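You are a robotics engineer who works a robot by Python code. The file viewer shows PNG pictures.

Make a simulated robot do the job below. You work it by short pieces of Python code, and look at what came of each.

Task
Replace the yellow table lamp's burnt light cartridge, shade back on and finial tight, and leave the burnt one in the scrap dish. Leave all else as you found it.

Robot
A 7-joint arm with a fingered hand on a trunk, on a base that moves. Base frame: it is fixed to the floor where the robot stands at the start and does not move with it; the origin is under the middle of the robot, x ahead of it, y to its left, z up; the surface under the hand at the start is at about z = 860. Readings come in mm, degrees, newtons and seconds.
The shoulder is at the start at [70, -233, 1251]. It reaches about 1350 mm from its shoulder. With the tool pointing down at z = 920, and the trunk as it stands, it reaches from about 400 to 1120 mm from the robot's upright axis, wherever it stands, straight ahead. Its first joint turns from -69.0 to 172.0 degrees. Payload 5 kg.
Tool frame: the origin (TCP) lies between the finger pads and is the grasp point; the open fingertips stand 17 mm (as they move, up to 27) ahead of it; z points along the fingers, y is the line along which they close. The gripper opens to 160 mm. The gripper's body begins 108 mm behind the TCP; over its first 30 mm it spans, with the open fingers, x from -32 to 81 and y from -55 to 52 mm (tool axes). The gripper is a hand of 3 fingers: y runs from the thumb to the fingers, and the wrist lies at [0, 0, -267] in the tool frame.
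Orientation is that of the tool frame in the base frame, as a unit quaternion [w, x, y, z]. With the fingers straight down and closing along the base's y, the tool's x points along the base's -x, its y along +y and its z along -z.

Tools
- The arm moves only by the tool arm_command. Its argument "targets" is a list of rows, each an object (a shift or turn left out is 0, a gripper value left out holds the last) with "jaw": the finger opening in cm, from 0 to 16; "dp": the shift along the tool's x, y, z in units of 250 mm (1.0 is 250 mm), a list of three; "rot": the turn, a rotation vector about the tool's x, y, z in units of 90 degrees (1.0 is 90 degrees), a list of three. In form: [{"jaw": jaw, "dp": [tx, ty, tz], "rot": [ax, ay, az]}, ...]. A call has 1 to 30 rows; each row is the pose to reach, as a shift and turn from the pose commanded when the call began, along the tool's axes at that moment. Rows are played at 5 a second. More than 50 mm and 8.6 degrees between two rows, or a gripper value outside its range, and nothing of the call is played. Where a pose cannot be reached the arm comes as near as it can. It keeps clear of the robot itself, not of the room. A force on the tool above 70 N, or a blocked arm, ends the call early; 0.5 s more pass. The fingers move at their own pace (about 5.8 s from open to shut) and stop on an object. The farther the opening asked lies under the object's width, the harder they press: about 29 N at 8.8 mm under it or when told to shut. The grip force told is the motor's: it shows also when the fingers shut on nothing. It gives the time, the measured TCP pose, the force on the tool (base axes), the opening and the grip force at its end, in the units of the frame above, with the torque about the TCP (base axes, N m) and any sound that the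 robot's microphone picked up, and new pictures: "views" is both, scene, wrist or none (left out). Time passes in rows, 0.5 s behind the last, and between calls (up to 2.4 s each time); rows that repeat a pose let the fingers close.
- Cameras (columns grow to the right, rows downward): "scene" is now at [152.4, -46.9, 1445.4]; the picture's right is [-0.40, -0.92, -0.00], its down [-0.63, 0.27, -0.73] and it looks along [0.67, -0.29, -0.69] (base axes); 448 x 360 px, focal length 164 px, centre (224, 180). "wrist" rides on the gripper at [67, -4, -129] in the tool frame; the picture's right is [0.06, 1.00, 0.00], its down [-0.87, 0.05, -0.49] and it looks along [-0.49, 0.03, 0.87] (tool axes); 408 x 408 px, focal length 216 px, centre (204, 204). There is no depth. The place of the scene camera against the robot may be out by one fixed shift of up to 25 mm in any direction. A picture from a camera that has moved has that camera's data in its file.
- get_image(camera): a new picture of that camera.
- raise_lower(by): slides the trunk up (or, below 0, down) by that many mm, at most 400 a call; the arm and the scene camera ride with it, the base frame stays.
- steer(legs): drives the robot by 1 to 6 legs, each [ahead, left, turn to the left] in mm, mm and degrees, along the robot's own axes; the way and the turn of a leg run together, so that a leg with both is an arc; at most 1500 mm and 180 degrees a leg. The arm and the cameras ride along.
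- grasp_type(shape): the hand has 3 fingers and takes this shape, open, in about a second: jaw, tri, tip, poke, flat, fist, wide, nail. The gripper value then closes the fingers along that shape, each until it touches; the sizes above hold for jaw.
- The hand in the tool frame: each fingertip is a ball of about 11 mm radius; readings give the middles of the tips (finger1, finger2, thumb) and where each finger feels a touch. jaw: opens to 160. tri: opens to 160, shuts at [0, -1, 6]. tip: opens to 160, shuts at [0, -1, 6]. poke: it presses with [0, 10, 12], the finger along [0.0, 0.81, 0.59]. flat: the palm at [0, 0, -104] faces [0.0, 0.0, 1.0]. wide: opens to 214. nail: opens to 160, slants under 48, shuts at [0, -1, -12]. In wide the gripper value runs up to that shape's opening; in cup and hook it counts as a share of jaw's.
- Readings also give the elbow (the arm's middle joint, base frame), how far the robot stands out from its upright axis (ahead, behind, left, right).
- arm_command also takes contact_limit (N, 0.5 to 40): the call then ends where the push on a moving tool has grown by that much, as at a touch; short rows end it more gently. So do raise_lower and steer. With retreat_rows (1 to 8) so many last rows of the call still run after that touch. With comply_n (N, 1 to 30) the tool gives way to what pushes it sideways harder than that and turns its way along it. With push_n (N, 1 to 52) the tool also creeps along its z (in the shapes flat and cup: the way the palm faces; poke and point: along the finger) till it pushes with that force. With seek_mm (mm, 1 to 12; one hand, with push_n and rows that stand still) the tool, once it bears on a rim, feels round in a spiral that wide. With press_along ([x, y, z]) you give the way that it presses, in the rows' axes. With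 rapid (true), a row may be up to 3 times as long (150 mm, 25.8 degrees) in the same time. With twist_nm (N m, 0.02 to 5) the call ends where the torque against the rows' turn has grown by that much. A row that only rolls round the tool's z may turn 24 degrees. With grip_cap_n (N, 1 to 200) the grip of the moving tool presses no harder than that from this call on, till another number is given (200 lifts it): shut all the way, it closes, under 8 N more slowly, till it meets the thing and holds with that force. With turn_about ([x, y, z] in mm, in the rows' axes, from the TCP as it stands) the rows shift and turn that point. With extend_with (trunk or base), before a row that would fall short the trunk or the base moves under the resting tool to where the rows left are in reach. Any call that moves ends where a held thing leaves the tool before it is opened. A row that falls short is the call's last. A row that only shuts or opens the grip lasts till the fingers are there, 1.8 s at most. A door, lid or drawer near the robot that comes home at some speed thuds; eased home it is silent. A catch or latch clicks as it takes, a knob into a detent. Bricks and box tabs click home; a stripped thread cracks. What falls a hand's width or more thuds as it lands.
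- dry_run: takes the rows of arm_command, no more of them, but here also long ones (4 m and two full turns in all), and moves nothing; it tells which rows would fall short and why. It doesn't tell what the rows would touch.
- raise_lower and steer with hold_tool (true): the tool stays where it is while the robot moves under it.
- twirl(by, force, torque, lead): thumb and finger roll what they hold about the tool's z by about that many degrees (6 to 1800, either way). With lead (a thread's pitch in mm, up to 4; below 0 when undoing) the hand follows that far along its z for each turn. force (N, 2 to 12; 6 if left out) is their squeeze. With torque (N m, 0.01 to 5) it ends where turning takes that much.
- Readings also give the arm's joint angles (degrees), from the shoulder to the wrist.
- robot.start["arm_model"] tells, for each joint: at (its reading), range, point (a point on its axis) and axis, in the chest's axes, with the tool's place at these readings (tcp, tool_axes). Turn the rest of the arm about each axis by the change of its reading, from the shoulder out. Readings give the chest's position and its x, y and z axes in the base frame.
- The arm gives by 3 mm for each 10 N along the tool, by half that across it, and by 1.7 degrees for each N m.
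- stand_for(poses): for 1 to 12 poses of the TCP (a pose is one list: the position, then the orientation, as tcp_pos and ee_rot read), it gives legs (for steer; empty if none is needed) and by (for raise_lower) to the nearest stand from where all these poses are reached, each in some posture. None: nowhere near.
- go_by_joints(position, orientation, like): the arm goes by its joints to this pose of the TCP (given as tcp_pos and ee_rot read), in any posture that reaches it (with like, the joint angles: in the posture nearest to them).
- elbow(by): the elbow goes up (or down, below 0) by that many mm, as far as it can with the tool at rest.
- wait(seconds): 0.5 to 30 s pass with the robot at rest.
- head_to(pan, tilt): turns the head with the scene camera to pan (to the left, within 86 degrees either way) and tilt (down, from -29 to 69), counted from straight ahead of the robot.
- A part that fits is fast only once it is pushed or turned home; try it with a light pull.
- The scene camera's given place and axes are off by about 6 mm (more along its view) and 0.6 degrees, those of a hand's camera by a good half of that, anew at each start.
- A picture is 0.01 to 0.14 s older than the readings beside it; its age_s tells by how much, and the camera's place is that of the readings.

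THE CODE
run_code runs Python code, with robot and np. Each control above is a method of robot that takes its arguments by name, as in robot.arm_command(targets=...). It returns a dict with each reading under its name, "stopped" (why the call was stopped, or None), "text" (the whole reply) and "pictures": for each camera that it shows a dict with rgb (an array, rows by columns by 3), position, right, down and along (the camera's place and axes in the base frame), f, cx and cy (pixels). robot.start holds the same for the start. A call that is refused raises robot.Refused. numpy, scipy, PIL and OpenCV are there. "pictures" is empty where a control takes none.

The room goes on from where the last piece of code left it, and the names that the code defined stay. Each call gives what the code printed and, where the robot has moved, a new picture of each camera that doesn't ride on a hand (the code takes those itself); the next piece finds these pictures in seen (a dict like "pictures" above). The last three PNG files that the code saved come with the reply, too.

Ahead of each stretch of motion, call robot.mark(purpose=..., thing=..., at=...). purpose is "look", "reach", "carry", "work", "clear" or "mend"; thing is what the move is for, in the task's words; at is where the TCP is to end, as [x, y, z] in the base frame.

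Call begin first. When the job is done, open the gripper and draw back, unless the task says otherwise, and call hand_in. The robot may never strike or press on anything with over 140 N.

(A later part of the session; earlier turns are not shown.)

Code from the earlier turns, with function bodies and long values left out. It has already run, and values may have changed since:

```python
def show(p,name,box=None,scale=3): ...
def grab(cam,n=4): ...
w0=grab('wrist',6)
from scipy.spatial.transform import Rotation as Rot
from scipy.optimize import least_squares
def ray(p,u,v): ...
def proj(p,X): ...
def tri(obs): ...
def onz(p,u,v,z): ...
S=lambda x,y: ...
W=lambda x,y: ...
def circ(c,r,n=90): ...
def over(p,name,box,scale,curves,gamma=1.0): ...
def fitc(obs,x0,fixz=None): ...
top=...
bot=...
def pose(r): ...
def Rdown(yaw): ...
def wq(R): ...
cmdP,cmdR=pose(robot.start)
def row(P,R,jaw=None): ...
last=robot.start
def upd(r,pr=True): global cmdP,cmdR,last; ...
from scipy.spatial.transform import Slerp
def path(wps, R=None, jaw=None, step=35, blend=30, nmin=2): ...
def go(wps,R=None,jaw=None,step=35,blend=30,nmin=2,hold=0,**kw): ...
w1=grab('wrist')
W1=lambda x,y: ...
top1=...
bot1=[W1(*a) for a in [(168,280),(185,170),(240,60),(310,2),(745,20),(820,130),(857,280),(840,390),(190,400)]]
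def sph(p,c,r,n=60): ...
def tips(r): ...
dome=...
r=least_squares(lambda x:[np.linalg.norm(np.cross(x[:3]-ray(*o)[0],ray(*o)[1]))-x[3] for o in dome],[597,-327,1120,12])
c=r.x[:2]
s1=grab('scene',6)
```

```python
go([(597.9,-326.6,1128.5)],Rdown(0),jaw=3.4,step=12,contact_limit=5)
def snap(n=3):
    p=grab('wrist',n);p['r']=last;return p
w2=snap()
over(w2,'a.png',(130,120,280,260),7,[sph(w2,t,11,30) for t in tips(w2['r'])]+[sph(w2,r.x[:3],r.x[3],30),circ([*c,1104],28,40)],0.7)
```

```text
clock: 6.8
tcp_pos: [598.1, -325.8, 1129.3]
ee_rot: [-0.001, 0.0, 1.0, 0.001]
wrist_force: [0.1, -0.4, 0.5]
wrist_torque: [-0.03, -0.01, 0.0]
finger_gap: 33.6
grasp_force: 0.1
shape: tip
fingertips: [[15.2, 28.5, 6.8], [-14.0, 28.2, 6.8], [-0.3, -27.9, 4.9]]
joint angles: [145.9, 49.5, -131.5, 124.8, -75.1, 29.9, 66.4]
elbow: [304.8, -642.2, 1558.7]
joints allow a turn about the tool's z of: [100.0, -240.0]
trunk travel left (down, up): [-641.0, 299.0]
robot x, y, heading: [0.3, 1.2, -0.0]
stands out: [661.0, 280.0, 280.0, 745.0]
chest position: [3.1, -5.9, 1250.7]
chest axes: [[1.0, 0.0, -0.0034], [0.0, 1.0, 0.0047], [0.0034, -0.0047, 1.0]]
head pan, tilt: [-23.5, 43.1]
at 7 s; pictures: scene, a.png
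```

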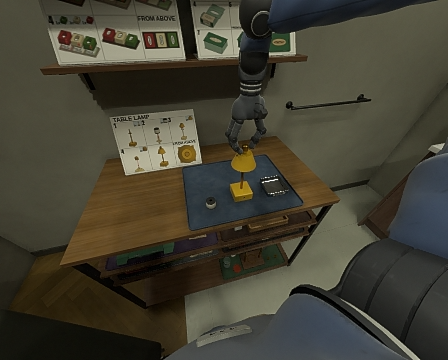

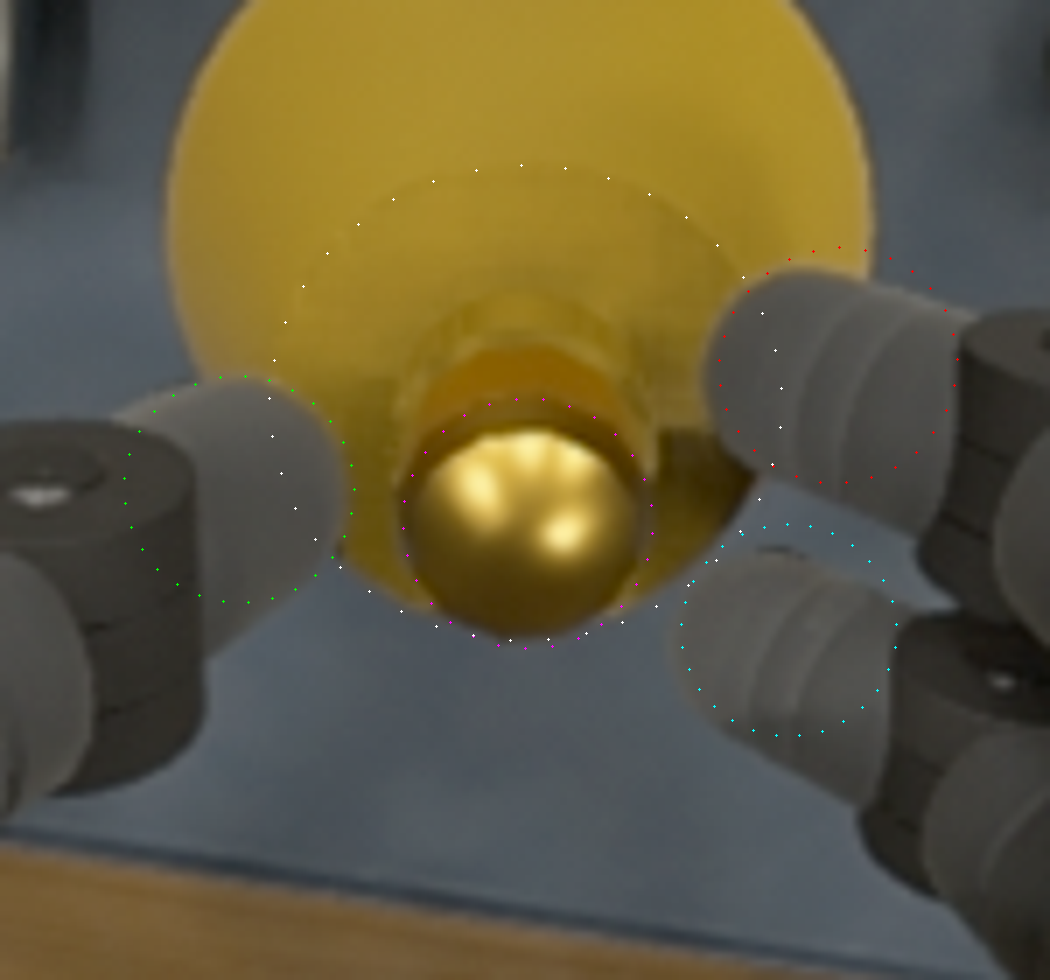

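```python
robot.mark(purpose='work',thing='finial',at=[598,-326,1135])
upd(robot.twirl(by=-150,force=8,lead=-1.5))
w3=snap();s2=grab('scene')
show(w3,'a.png',(100,60,310,270),5);show(s2,'c.png',(195,120,300,215),9)
```

```text
clock: 16.0
tcp_pos: [597.5, -324.7, 1129.2]
ee_rot: [0.001, 0.966, -0.258, -0.004]
wrist_force: [0.1, 0.1, 0.2]
mean force: [0.3, -0.41, 0.41]
wrist_torque: [-0.01, 0.01, 0.01]
finger_gap: 21.0
grasp_force: 0.1
shape: tip
fingertips: [[15.3, 21.6, 5.6], [-14.5, 20.3, 7.2], [0.7, -22.1, 4.4]]
joint angles: [145.1, 49.6, -130.2, 124.8, -76.0, 29.9, -83.5]
elbow: [312.4, -642.2, 1555.2]
trunk travel left (down, up): [-642.0, 298.0]
robot x, y, heading: [0.3, 1.2, -0.0]
stands out: [683.0, 280.0, 280.0, 745.0]
chest position: [3.0, -5.8, 1250.7]
chest axes: [[1.0, 0.0, -0.0033], [0.0, 1.0, 0.0047], [0.0033, -0.0047, 1.0]]
head pan, tilt: [-23.5, 43.1]
fingers rolled: -150.0
strokes: 2
at 16 s; pictures: scene, a.png, c.png
```

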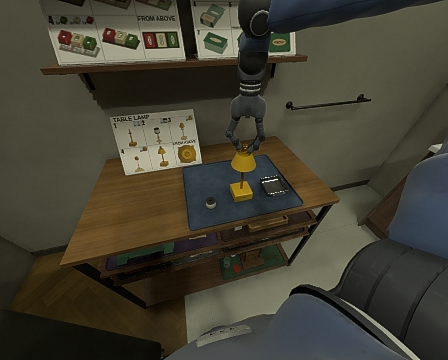

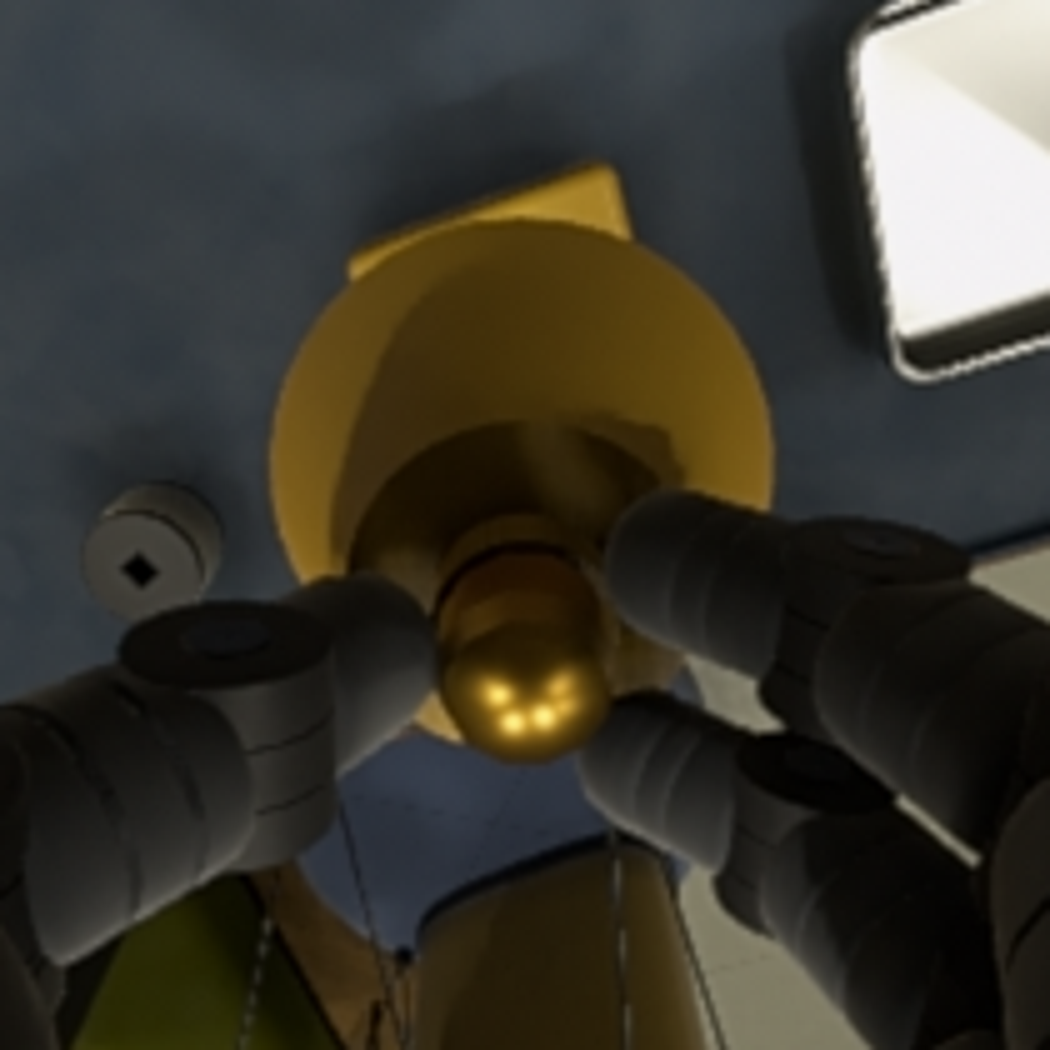

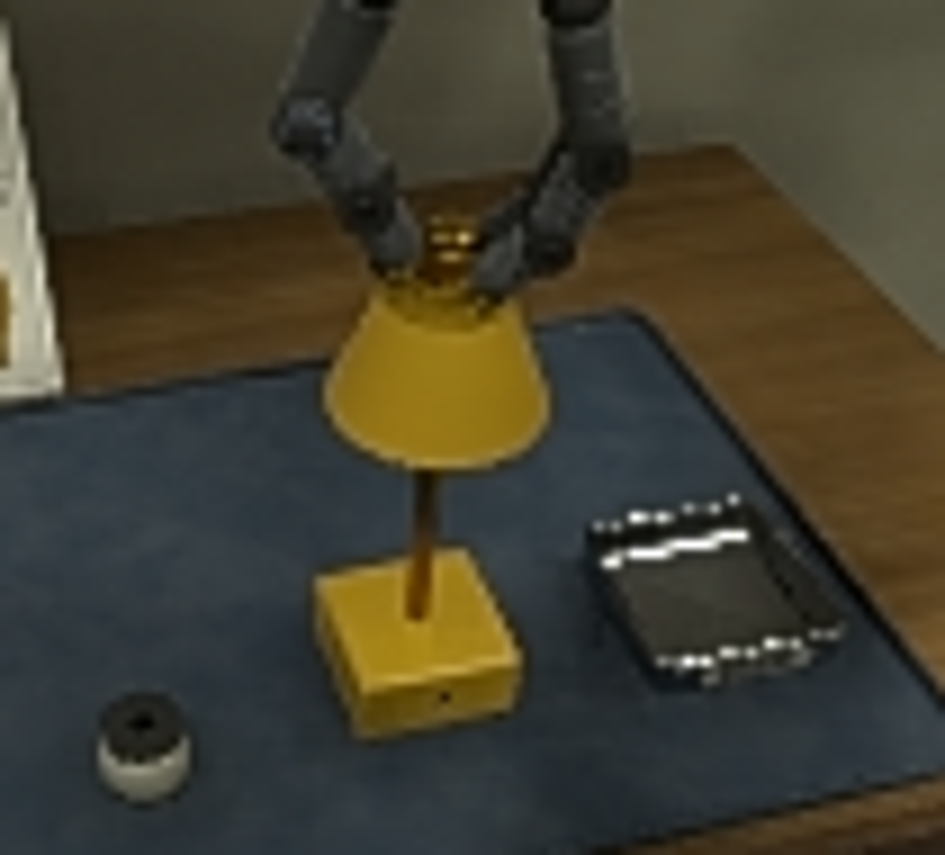

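```python
over(w3,'a.png',(165,135,245,220),12,[sph(w3,r.x[:3],r.x[3],30),circ([*c,1104],28,40),circ([*c,1104],13.5,40),circ([*c,1113],13.5,40)],0.5)
over(w2,'b.png',(165,135,245,220),12,[sph(w2,r.x[:3],r.x[3],30),circ([*c,1104],28,40),circ([*c,1104],13.5,40),circ([*c,1113],13.5,40)],0.9)
```

```text
at 16 s; pictures: a.png, b.png
```

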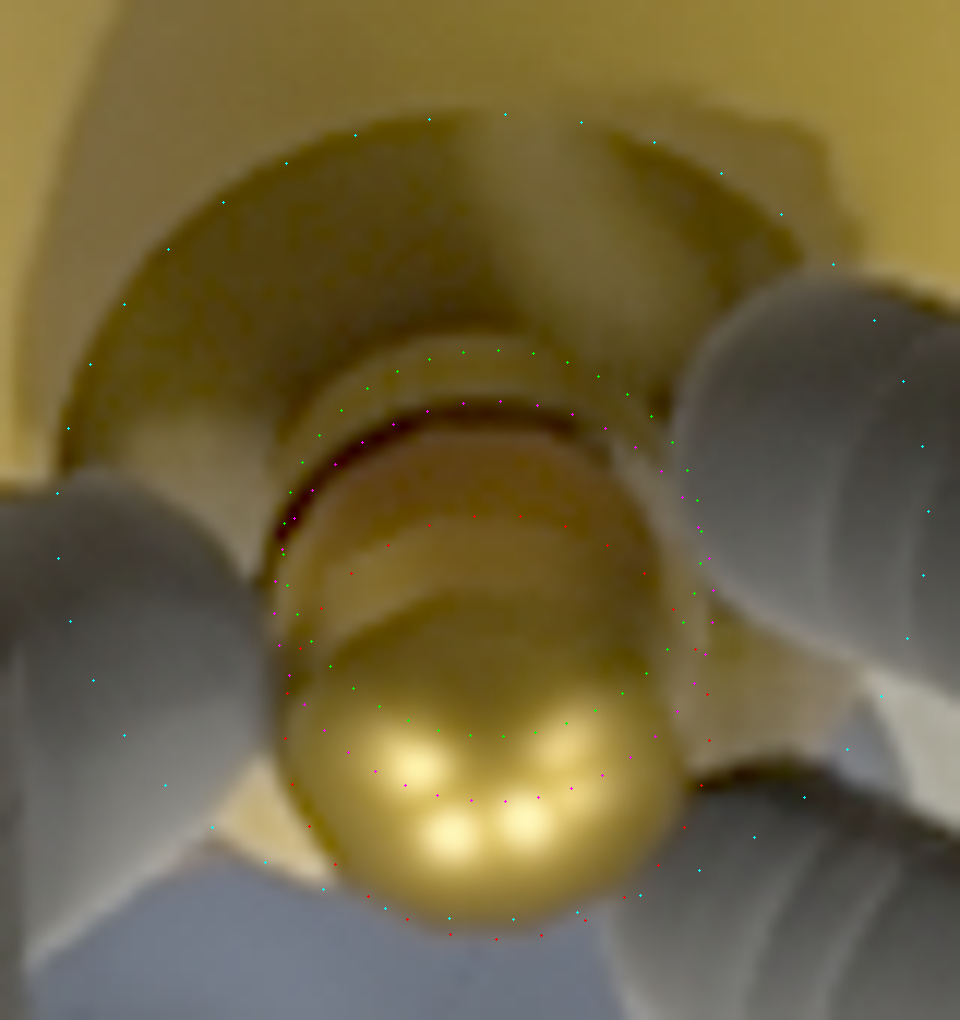

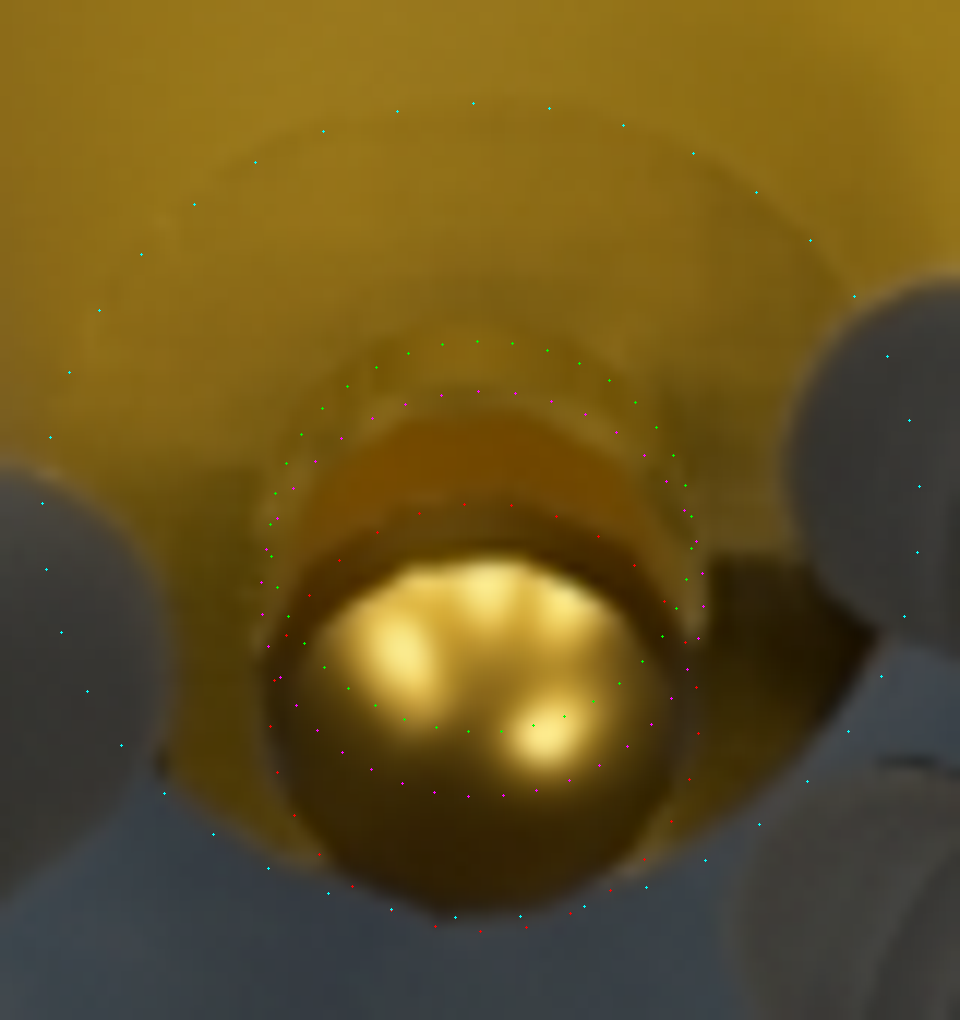

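```python
upd(robot.twirl(by=-720,force=8,lead=-2.5))
w4=snap();s2=grab('scene')
over(w4,'a.png',(100,60,310,270),5,[],0.6);show(s2,'c.png',(195,120,300,215),9)
```

```text
clock: 68.6
tcp_pos: [596.8, -326.1, 1131.8]
ee_rot: [0.005, 0.967, -0.255, -0.007]
wrist_force: [0.2, 0.5, -0.6]
mean force: [-0.25, 0.64, -0.61]
wrist_torque: [-0.02, -0.01, -0.03]
finger_gap: 23.5
grasp_force: 0.1
shape: tip
fingertips: [[14.8, 22.6, 6.5], [-15.5, 22.5, 7.0], [0.1, -24.4, 4.7]]
joint angles: [138.0, 52.4, -119.7, 123.9, -84.2, 28.9, -85.2]
elbow: [333.1, -658.4, 1515.8]
trunk travel left (down, up): [-641.0, 299.0]
robot x, y, heading: [0.3, 1.2, -0.0]
stands out: [684.0, 280.0, 280.0, 758.0]
chest position: [3.2, -5.9, 1250.3]
chest axes: [[1.0, 0.0, -0.0034], [0.0, 1.0, 0.0047], [0.0034, -0.0047, 1.0]]
head pan, tilt: [-23.5, 43.1]
fingers rolled: -720.0
strokes: 5
at 69 s; pictures: scene, a.png, c.png
```

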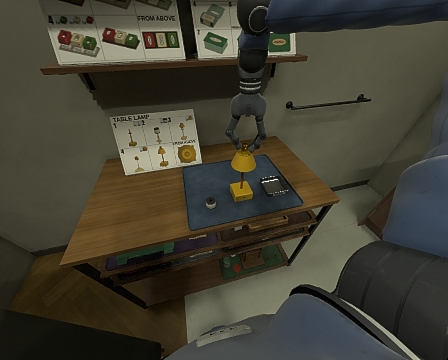

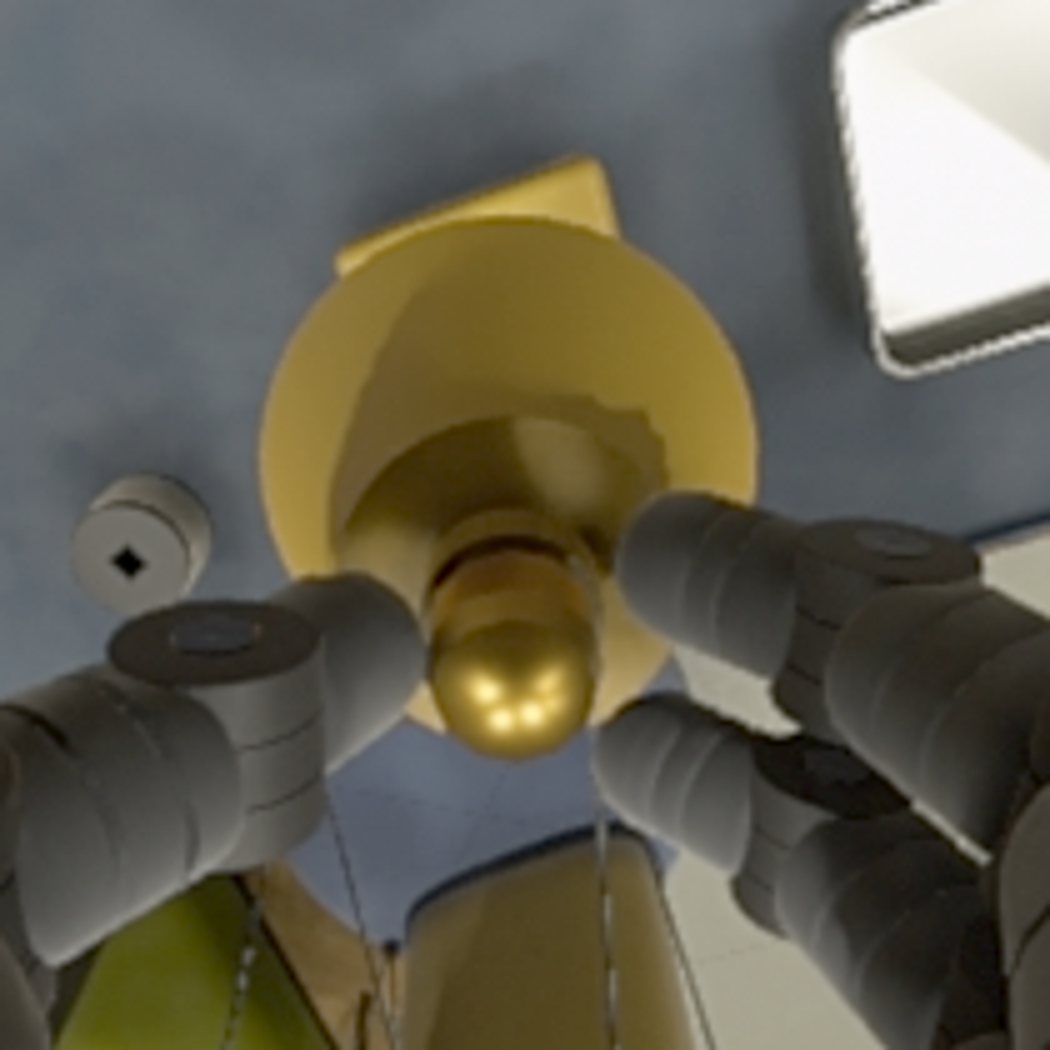

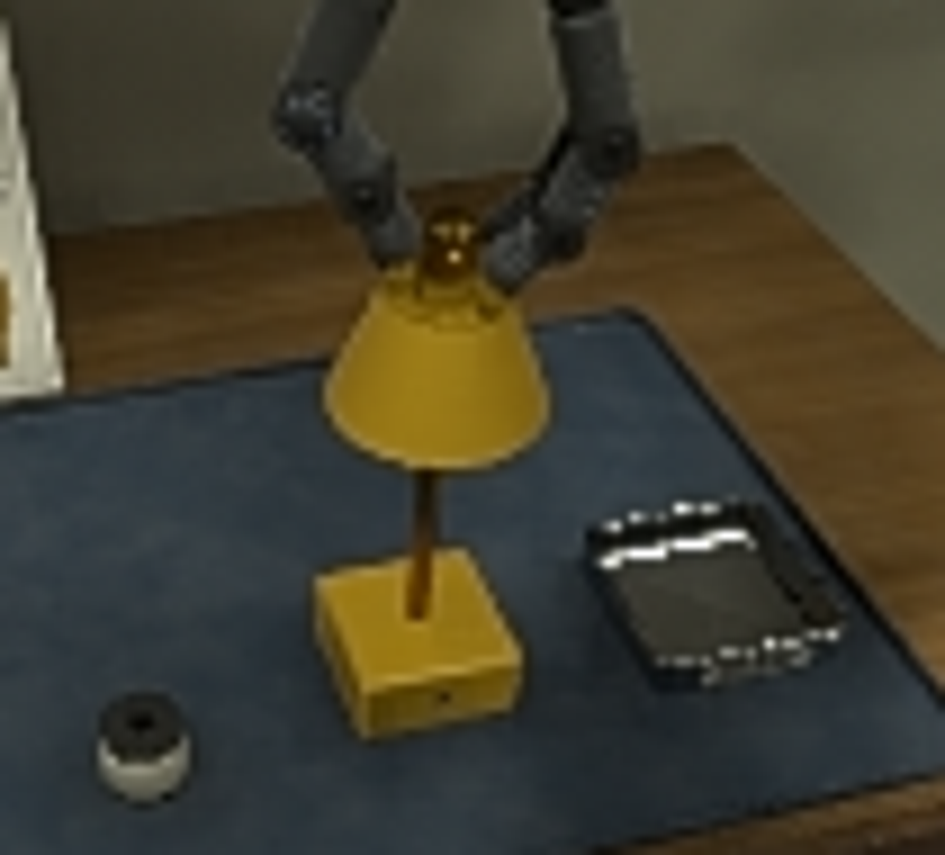

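```python
upd(robot.twirl(by=-900,force=8,lead=-1.5))
w5=snap();s2=grab('scene')
over(w5,'a.png',(100,60,310,270),5,[],0.6);show(s2,'c.png',(195,120,300,215),9)
```

```text
clock: 130.7
tcp_pos: [596.8, -328.2, 1136.2]
ee_rot: [0.011, 0.967, -0.254, -0.008]
wrist_force: [-0.1, 0.7, -0.6]
mean force: [0.17, 1.02, -0.61]
wrist_torque: [0.01, 0.01, 0.03]
finger_gap: 20.6
grasp_force: 0.1
shape: tip
fingertips: [[15.2, 22.0, 7.2], [-14.6, 19.7, 5.7], [0.1, -24.4, 4.7]]
touch: [-, -, [0.1, -12.8, 3.2]]
joint angles: [143.7, 49.6, -127.4, 123.8, -79.5, 30.7, -85.2]
elbow: [319.4, -643.9, 1548.1]
trunk travel left (down, up): [-639.0, 301.0]
robot x, y, heading: [0.3, 1.2, -0.0]
stands out: [685.0, 280.0, 280.0, 744.0]
chest position: [3.6, -6.0, 1248.1]
chest axes: [[1.0, 0.0, -0.0034], [0.0, 1.0, 0.0046], [0.0034, -0.0046, 1.0]]
head pan, tilt: [-23.5, 43.1]
fingers rolled: -900.0
strokes: 6
at 131 s; pictures: scene, a.png, c.png
```

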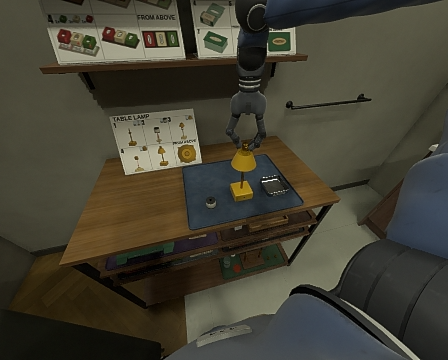

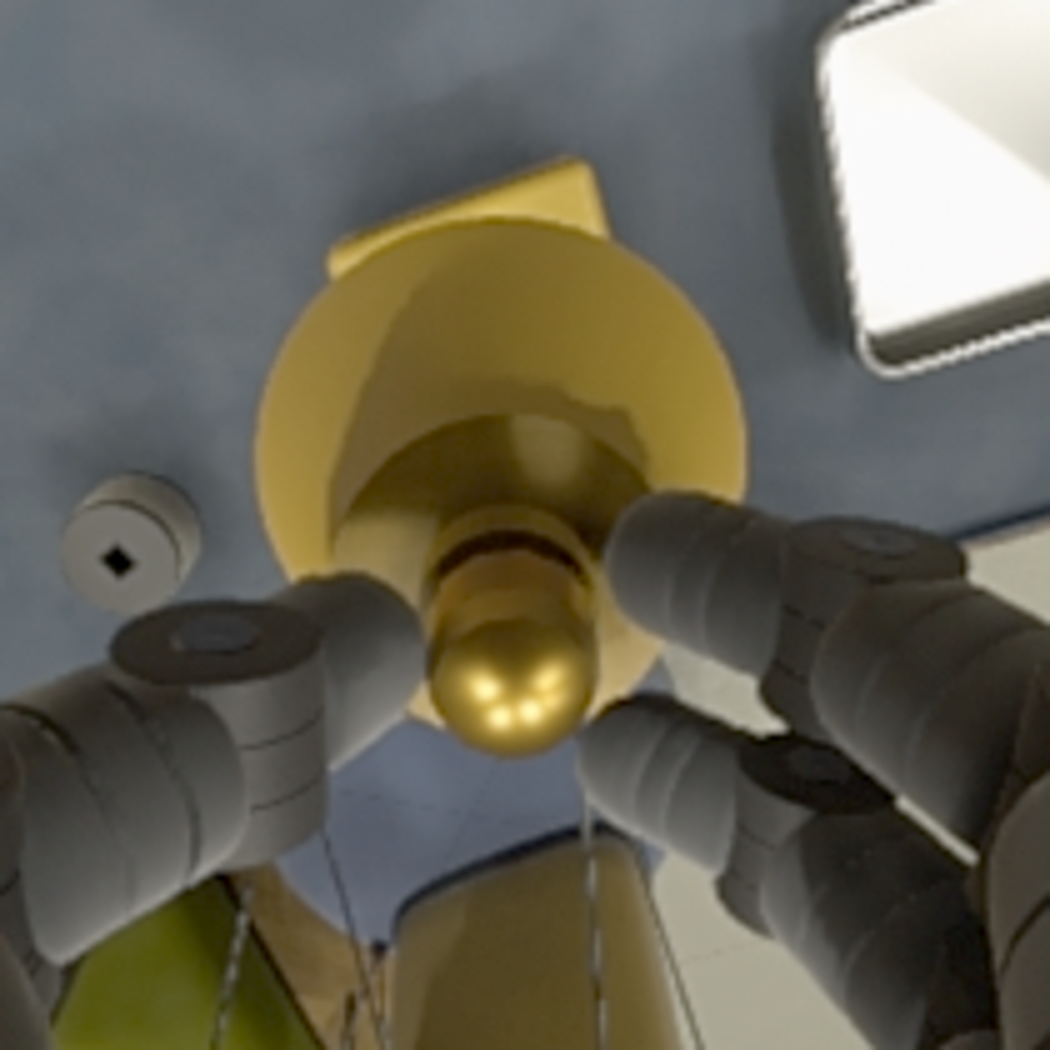

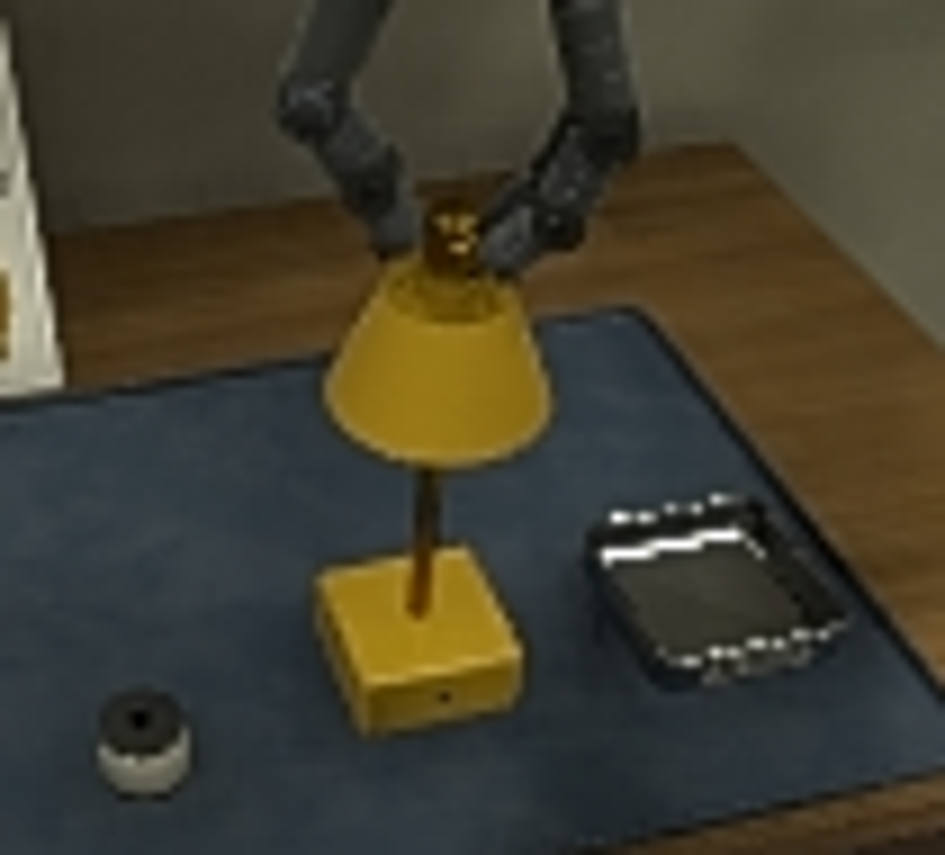

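```python
def yawof(R):
    y=R.apply([0,1,0]);return np.degrees(np.arctan2(-y[0],y[1]))
def tilt(R): return R.apply([0,0,1])[:2]*57.3
print(yawof(cmdR),tilt(cmdR))
go([(598,-325.4,1135.5)],Rdown(150),nmin=3)
print(yawof(cmdR),tilt(cmdR))
w6=snap()
over(w6,'a.png',(150,95,260,220),8,[circ([*c,1104],28,40),circ([*c,1049.5],50,40),circ([*c,1113],13.5,40),circ([*c,1119],12,40)],0.5)
```

```text
150.57255895985926 [-1.21 -0.99]
clock: 131.7
tcp_pos: [597.1, -323.6, 1134.0]
ee_rot: [0.003, 0.966, -0.257, 0.002]
wrist_force: [0.9, 0.4, -0.7]
wrist_torque: [0.01, 0.05, 0.01]
finger_gap: 21.5
grasp_force: 0.1
shape: tip
fingertips: [[14.6, 21.4, 6.3], [-15.5, 20.5, 5.9], [0.5, -21.8, 4.8]]
joint angles: [146.3, 49.1, -131.0, 124.9, -75.6, 30.2, -83.6]
elbow: [307.1, -637.3, 1560.3]
joints allow a turn about the tool's z of: [250.0, -90.0]
trunk travel left (down, up): [-639.0, 301.0]
robot x, y, heading: [0.3, 1.2, -0.0]
stands out: [682.0, 280.0, 280.0, 742.0]
chest position: [3.6, -4.3, 1248.5]
chest axes: [[1.0, 0.0, -0.0032], [0.0, 1.0, 0.0047], [0.0032, -0.0047, 1.0]]
head pan, tilt: [-23.5, 43.1]
150.20288589456277 [ 0.13 -0.39]
at 132 s; pictures: scene, a.png
```

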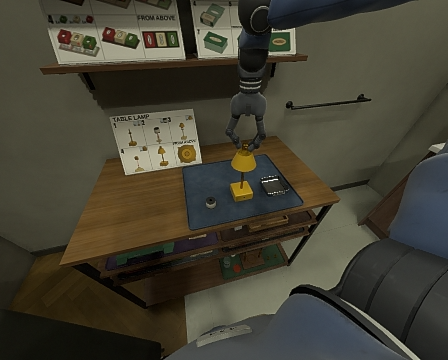

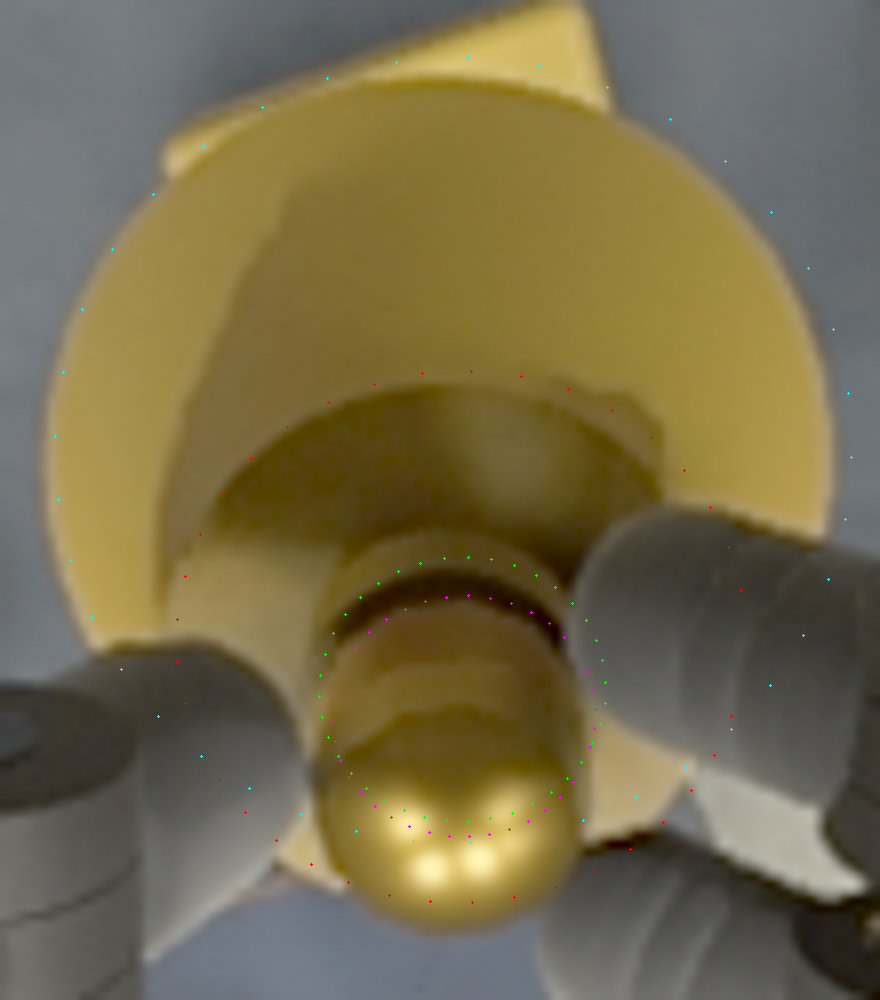

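```python
upd(robot.twirl(by=-900,force=8,lead=-1.25))
print(yawof(cmdR),tilt(cmdR))
w7=snap();s2=grab('scene')
over(w7,'a.png',(100,60,310,270),5,[],0.6);show(s2,'c.png',(195,120,300,215),9)
```

```text
clock: 193.7
tcp_pos: [594.2, -329.0, 1153.5]
ee_rot: [0.01, 0.978, -0.207, -0.004]
wrist_force: [-0.5, 0.0, 0.1]
mean force: [-0.77, -0.87, 0.88]
wrist_torque: [-0.02, 0.02, 0.0]
finger_gap: 21.7
grasp_force: 0.2
shape: tip
fingertips: [[14.0, 21.7, 6.2], [-15.5, 20.5, 5.9], [0.3, -22.8, 5.0]]
joint angles: [141.2, 51.5, -121.1, 123.4, -84.8, 31.0, -91.8]
elbow: [318.9, -654.4, 1532.1]
trunk travel left (down, up): [-639.0, 301.0]
robot x, y, heading: [0.3, 1.2, -0.0]
stands out: [683.0, 280.0, 280.0, 753.0]
chest position: [4.4, -6.5, 1248.1]
chest axes: [[1.0, 0.0001, -0.0033], [-0.0001, 1.0, 0.0047], [0.0033, -0.0047, 1.0]]
head pan, tilt: [-23.5, 43.1]
fingers rolled: -618.0
strokes: 7
stopped: it turns too hard, or the strokes slip, at about 0.14 N m
156.10094781305136 [-0.69 -1.03]
at 194 s; pictures: scene, a.png, c.png
```

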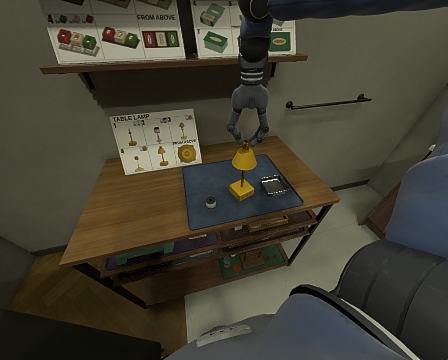

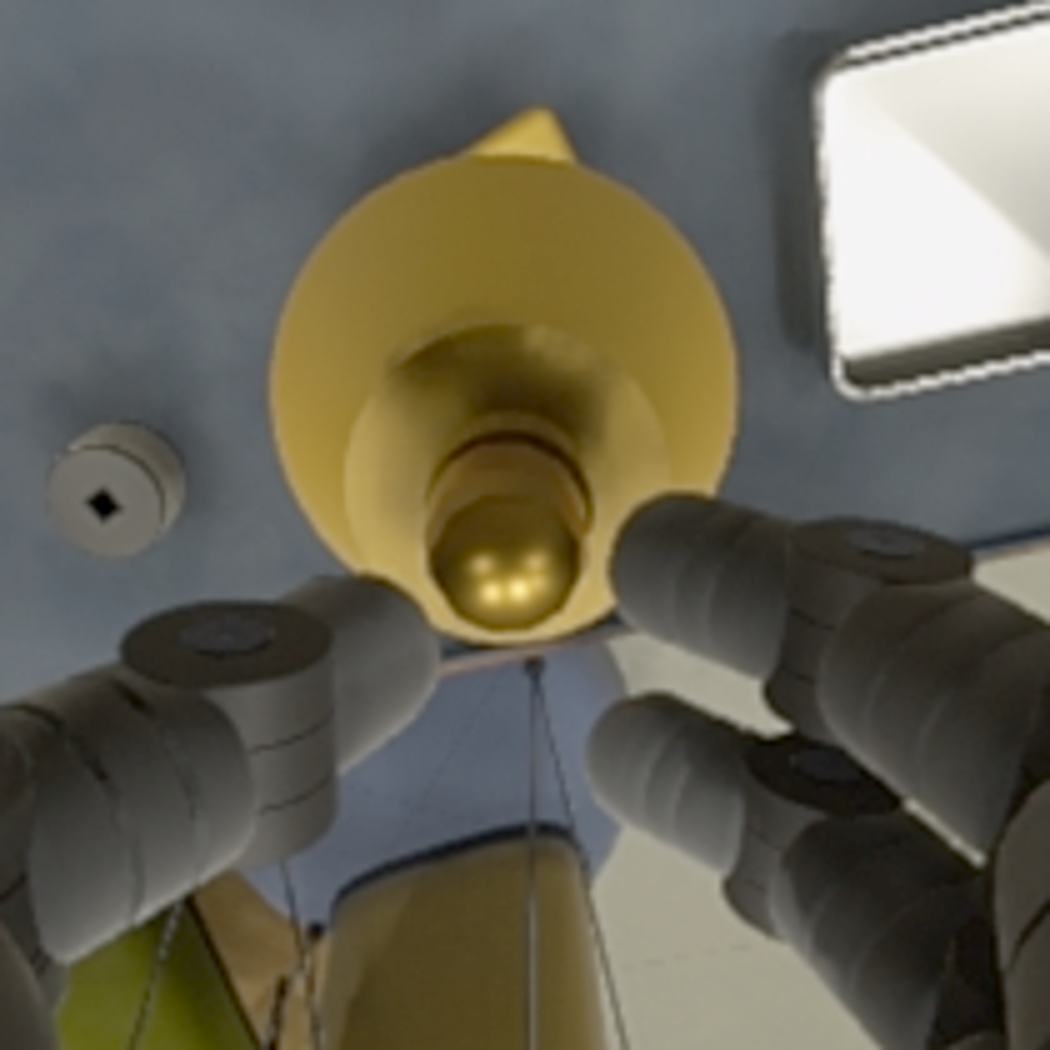

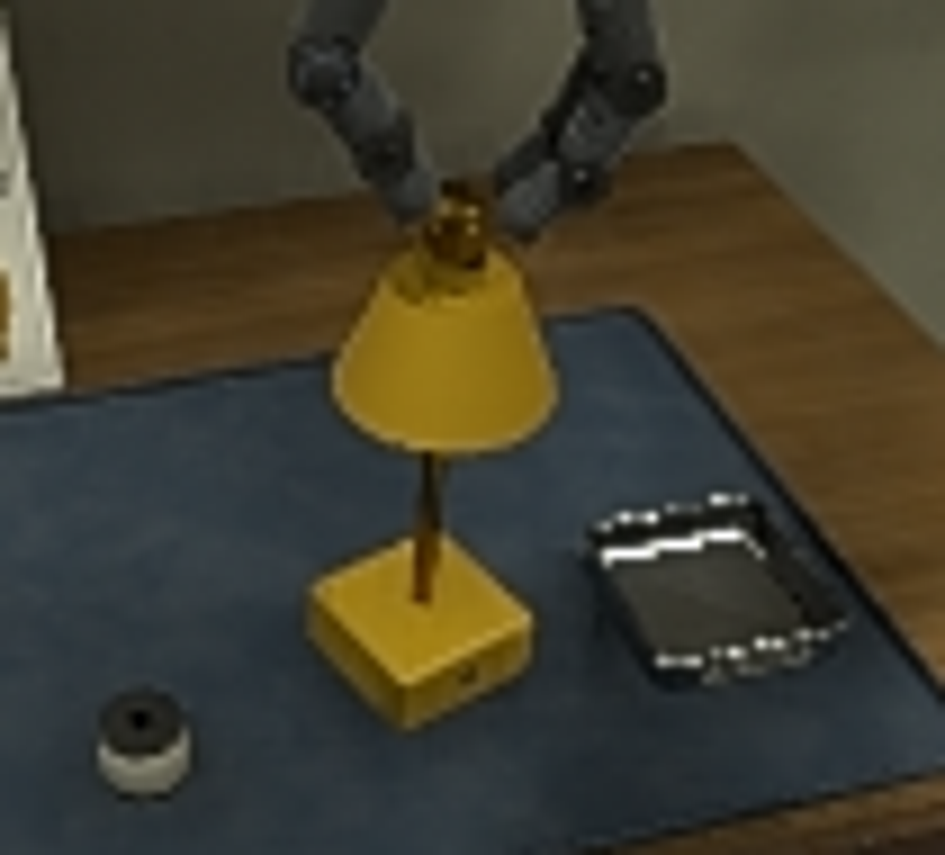

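```python
w7=snap(8);s3=grab('scene',8)
for i in range(3):
    rr=robot.get_image(camera='wrist');print(rr['pictures']['wrist']['position'],rr.get('tcp_pos'))
over(w7,'a.png',(145,72,260,200),9,[],0.7)
over(w7,'b.png',(175,132,230,195),18,[],0.55)
over(s3,'c.png',(220,135,265,205),16,[],0.7)
```

```text
[ 659.4 -350.4 1282.4] None
[ 659.4 -350.4 1282.4] None
[ 659.4 -350.4 1282.4] None
at 194 s; pictures: a.png, b.png, c.png
```

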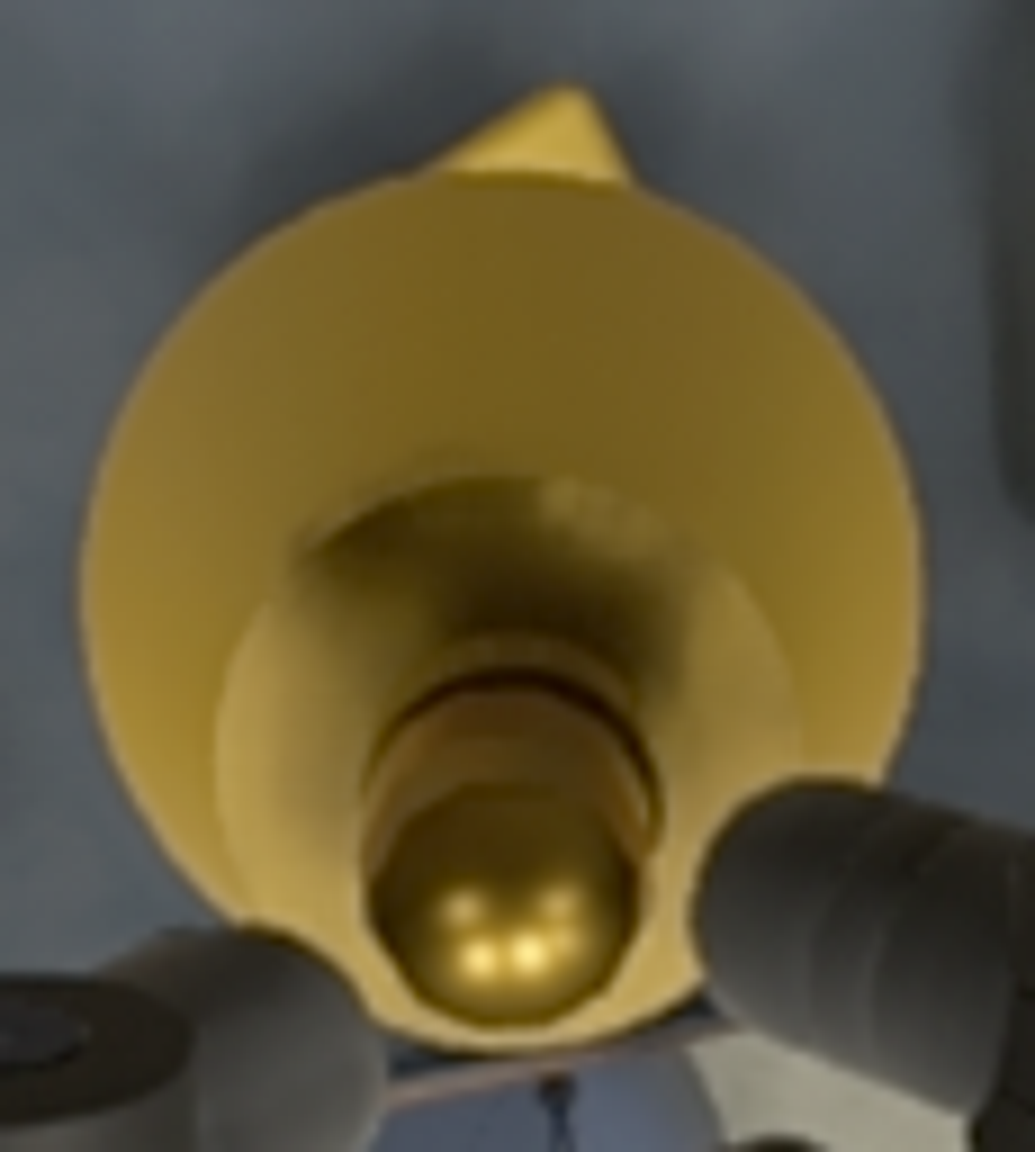

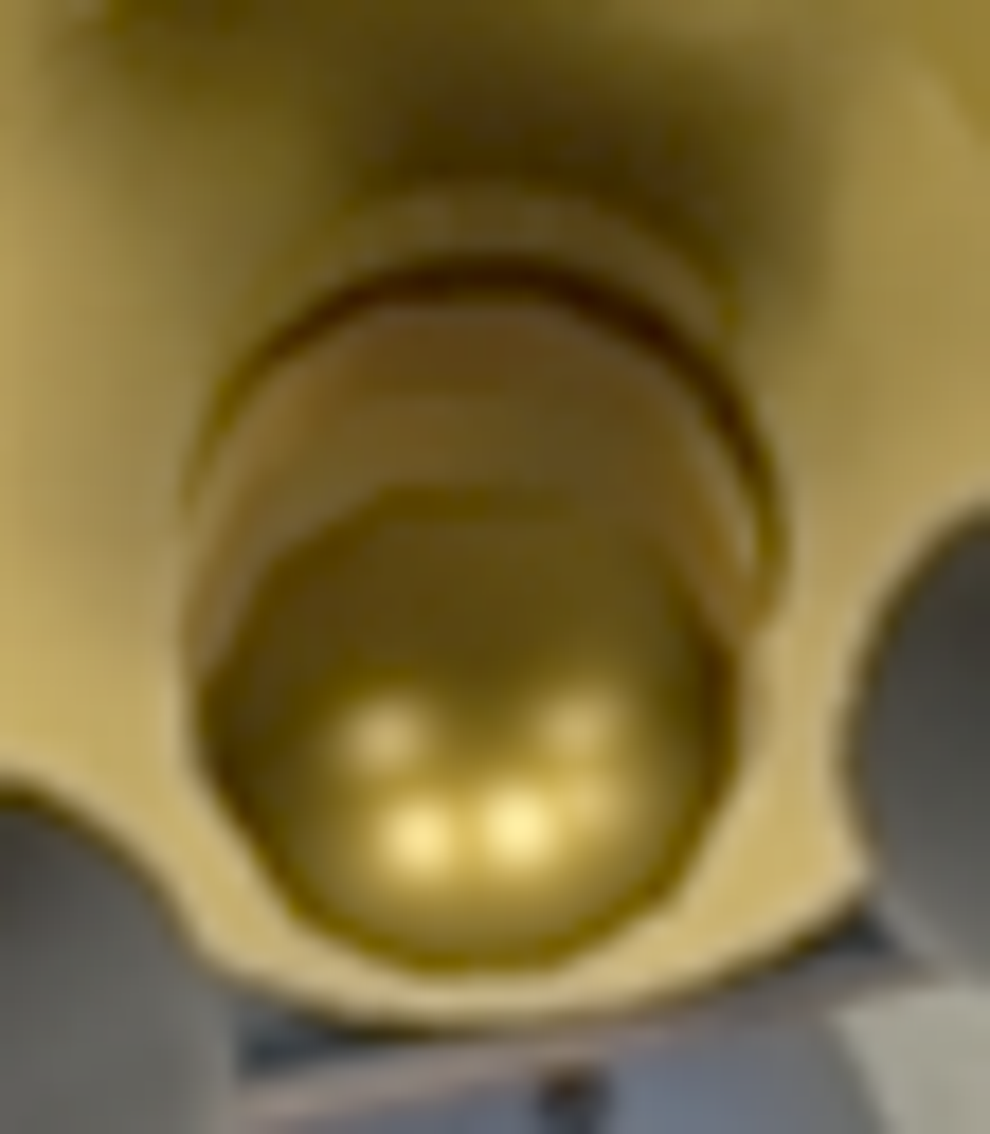

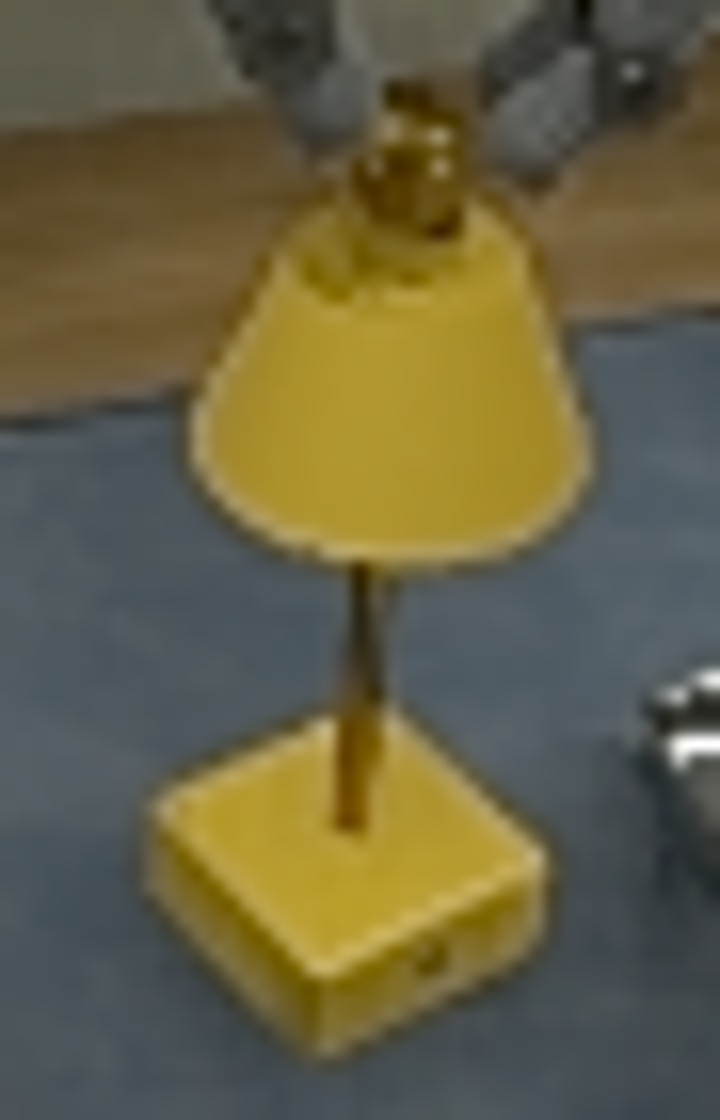

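```python
W7=lambda x,y:(w7,145+x/9,72+y/9)
top7=[W7(*a) for a in [(215,760),(235,650),(320,538),(500,476),(735,572),(790,680),(801,750),(640,1030),(510,1054),(400,1035),(240,890)]]
bot7=[W7(*a) for a in [(80,580),(110,430),(200,290),(340,200),(500,170),(700,218),(830,330),(905,470),(923,590),(895,750),(110,760),(200,895)]]
print(fitc(top7,[605,-333,1104,28],1104),fitc(bot7,[605,-333,1049.5,28],1049.5))
def domefit(obs,r=11.9):
    q=least_squares(lambda x:[np.linalg.norm(np.cross(x[:3]-ray(*o)[0],ray(*o)[1]))-r for o in obs],[600,-330,1130]);return q.x
print(domefit([(w7,175+x/18,132+y/18) for x,y in [(193,720),(215,800),(290,910),(400,968),(490,977),(580,960),(680,895),(735,780),(742,700)]]))
# base corners, scene camera
for a in [(150,812),(320,975),(552,858),(375,705),(350,828)]: print(onz(s3,220+a[0]/16,135+a[1]/16,901))
for a in [(392,545),(445,672),(640,632),(570,508),(512,588)]: print('old',onz(*S(*a),901))
# near bottom edge of finial / top of collar, relative to shade top's near edge
def zat(p,u,v,cxy,rad):
    o,d=ray(p,u,v);a=d[:2]@d[:2];b=2*(o[:2]-cxy)@d[:2];cc=(o[:2]-cxy)@(o[:2]-cxy)-rad**2
    t=(-b-np.sqrt(b*b-4*a*cc))/(2*a);return (o+t*d)[2]
c7=fitc(top7,[605,-333,1104,28],1104)[0][:2]
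print(zat(w7,175+485/18,132+303/18,c7,12),zat(w7,175+485/18,132+258/18,c7,14),zat(w7,175+485/18,132+178/18,c7,14),zat(w7,175+480/18,132+485/18,c7,12))
W2=lambda x,y:(w2,165+x/12,135+y/12)
c2=fitc([W2(*a) for a in [(480,95),(800,222),(250,158),(830,700),(700,830),(220,835),(300,870)]],[598,-326,1104,28],1104);print(c2);c2=c2[0][:2]
print(zat(*W2(478,408),c2,12),zat(*W2(478,385),c2,14),zat(*W2(478,320),c2,14),zat(*W2(480,555),c2,12))
```

```text
(array([ 603.9 , -331.74, 1104.  ,   28.  ]), np.float64(0.27155228493919553)) (array([ 603.94, -331.56, 1049.5 ,   49.84]), np.float64(0.132324083919459))
[ 601.17 -330.14 1123.1 ]
[ 632.9  -283.42  901.  ]
[ 557.83 -299.62  901.  ]
[ 570.43 -380.33  901.  ]
[ 646.81 -364.67  901.  ]
[ 603.97 -333.37  901.  ]
old [ 639.9  -291.76  901.  ]
old [ 566.98 -280.71  901.  ]
old [ 554.56 -362.65  901.  ]
old [ 629.55 -372.3   901.  ]
old [ 597.12 -326.68  901.  ]
1114.4503282568662 1114.640719785777 1100.7244845168123 1139.393997694104
(array([ 597.28, -326.8 , 1104.  ,   27.52]), np.float64(0.4473018891211753))
1114.4822547469655 1116.178870143861 1104.5333129738508 1135.9343602893573
at 194 s; pictures: none, as the robot has not moved
```

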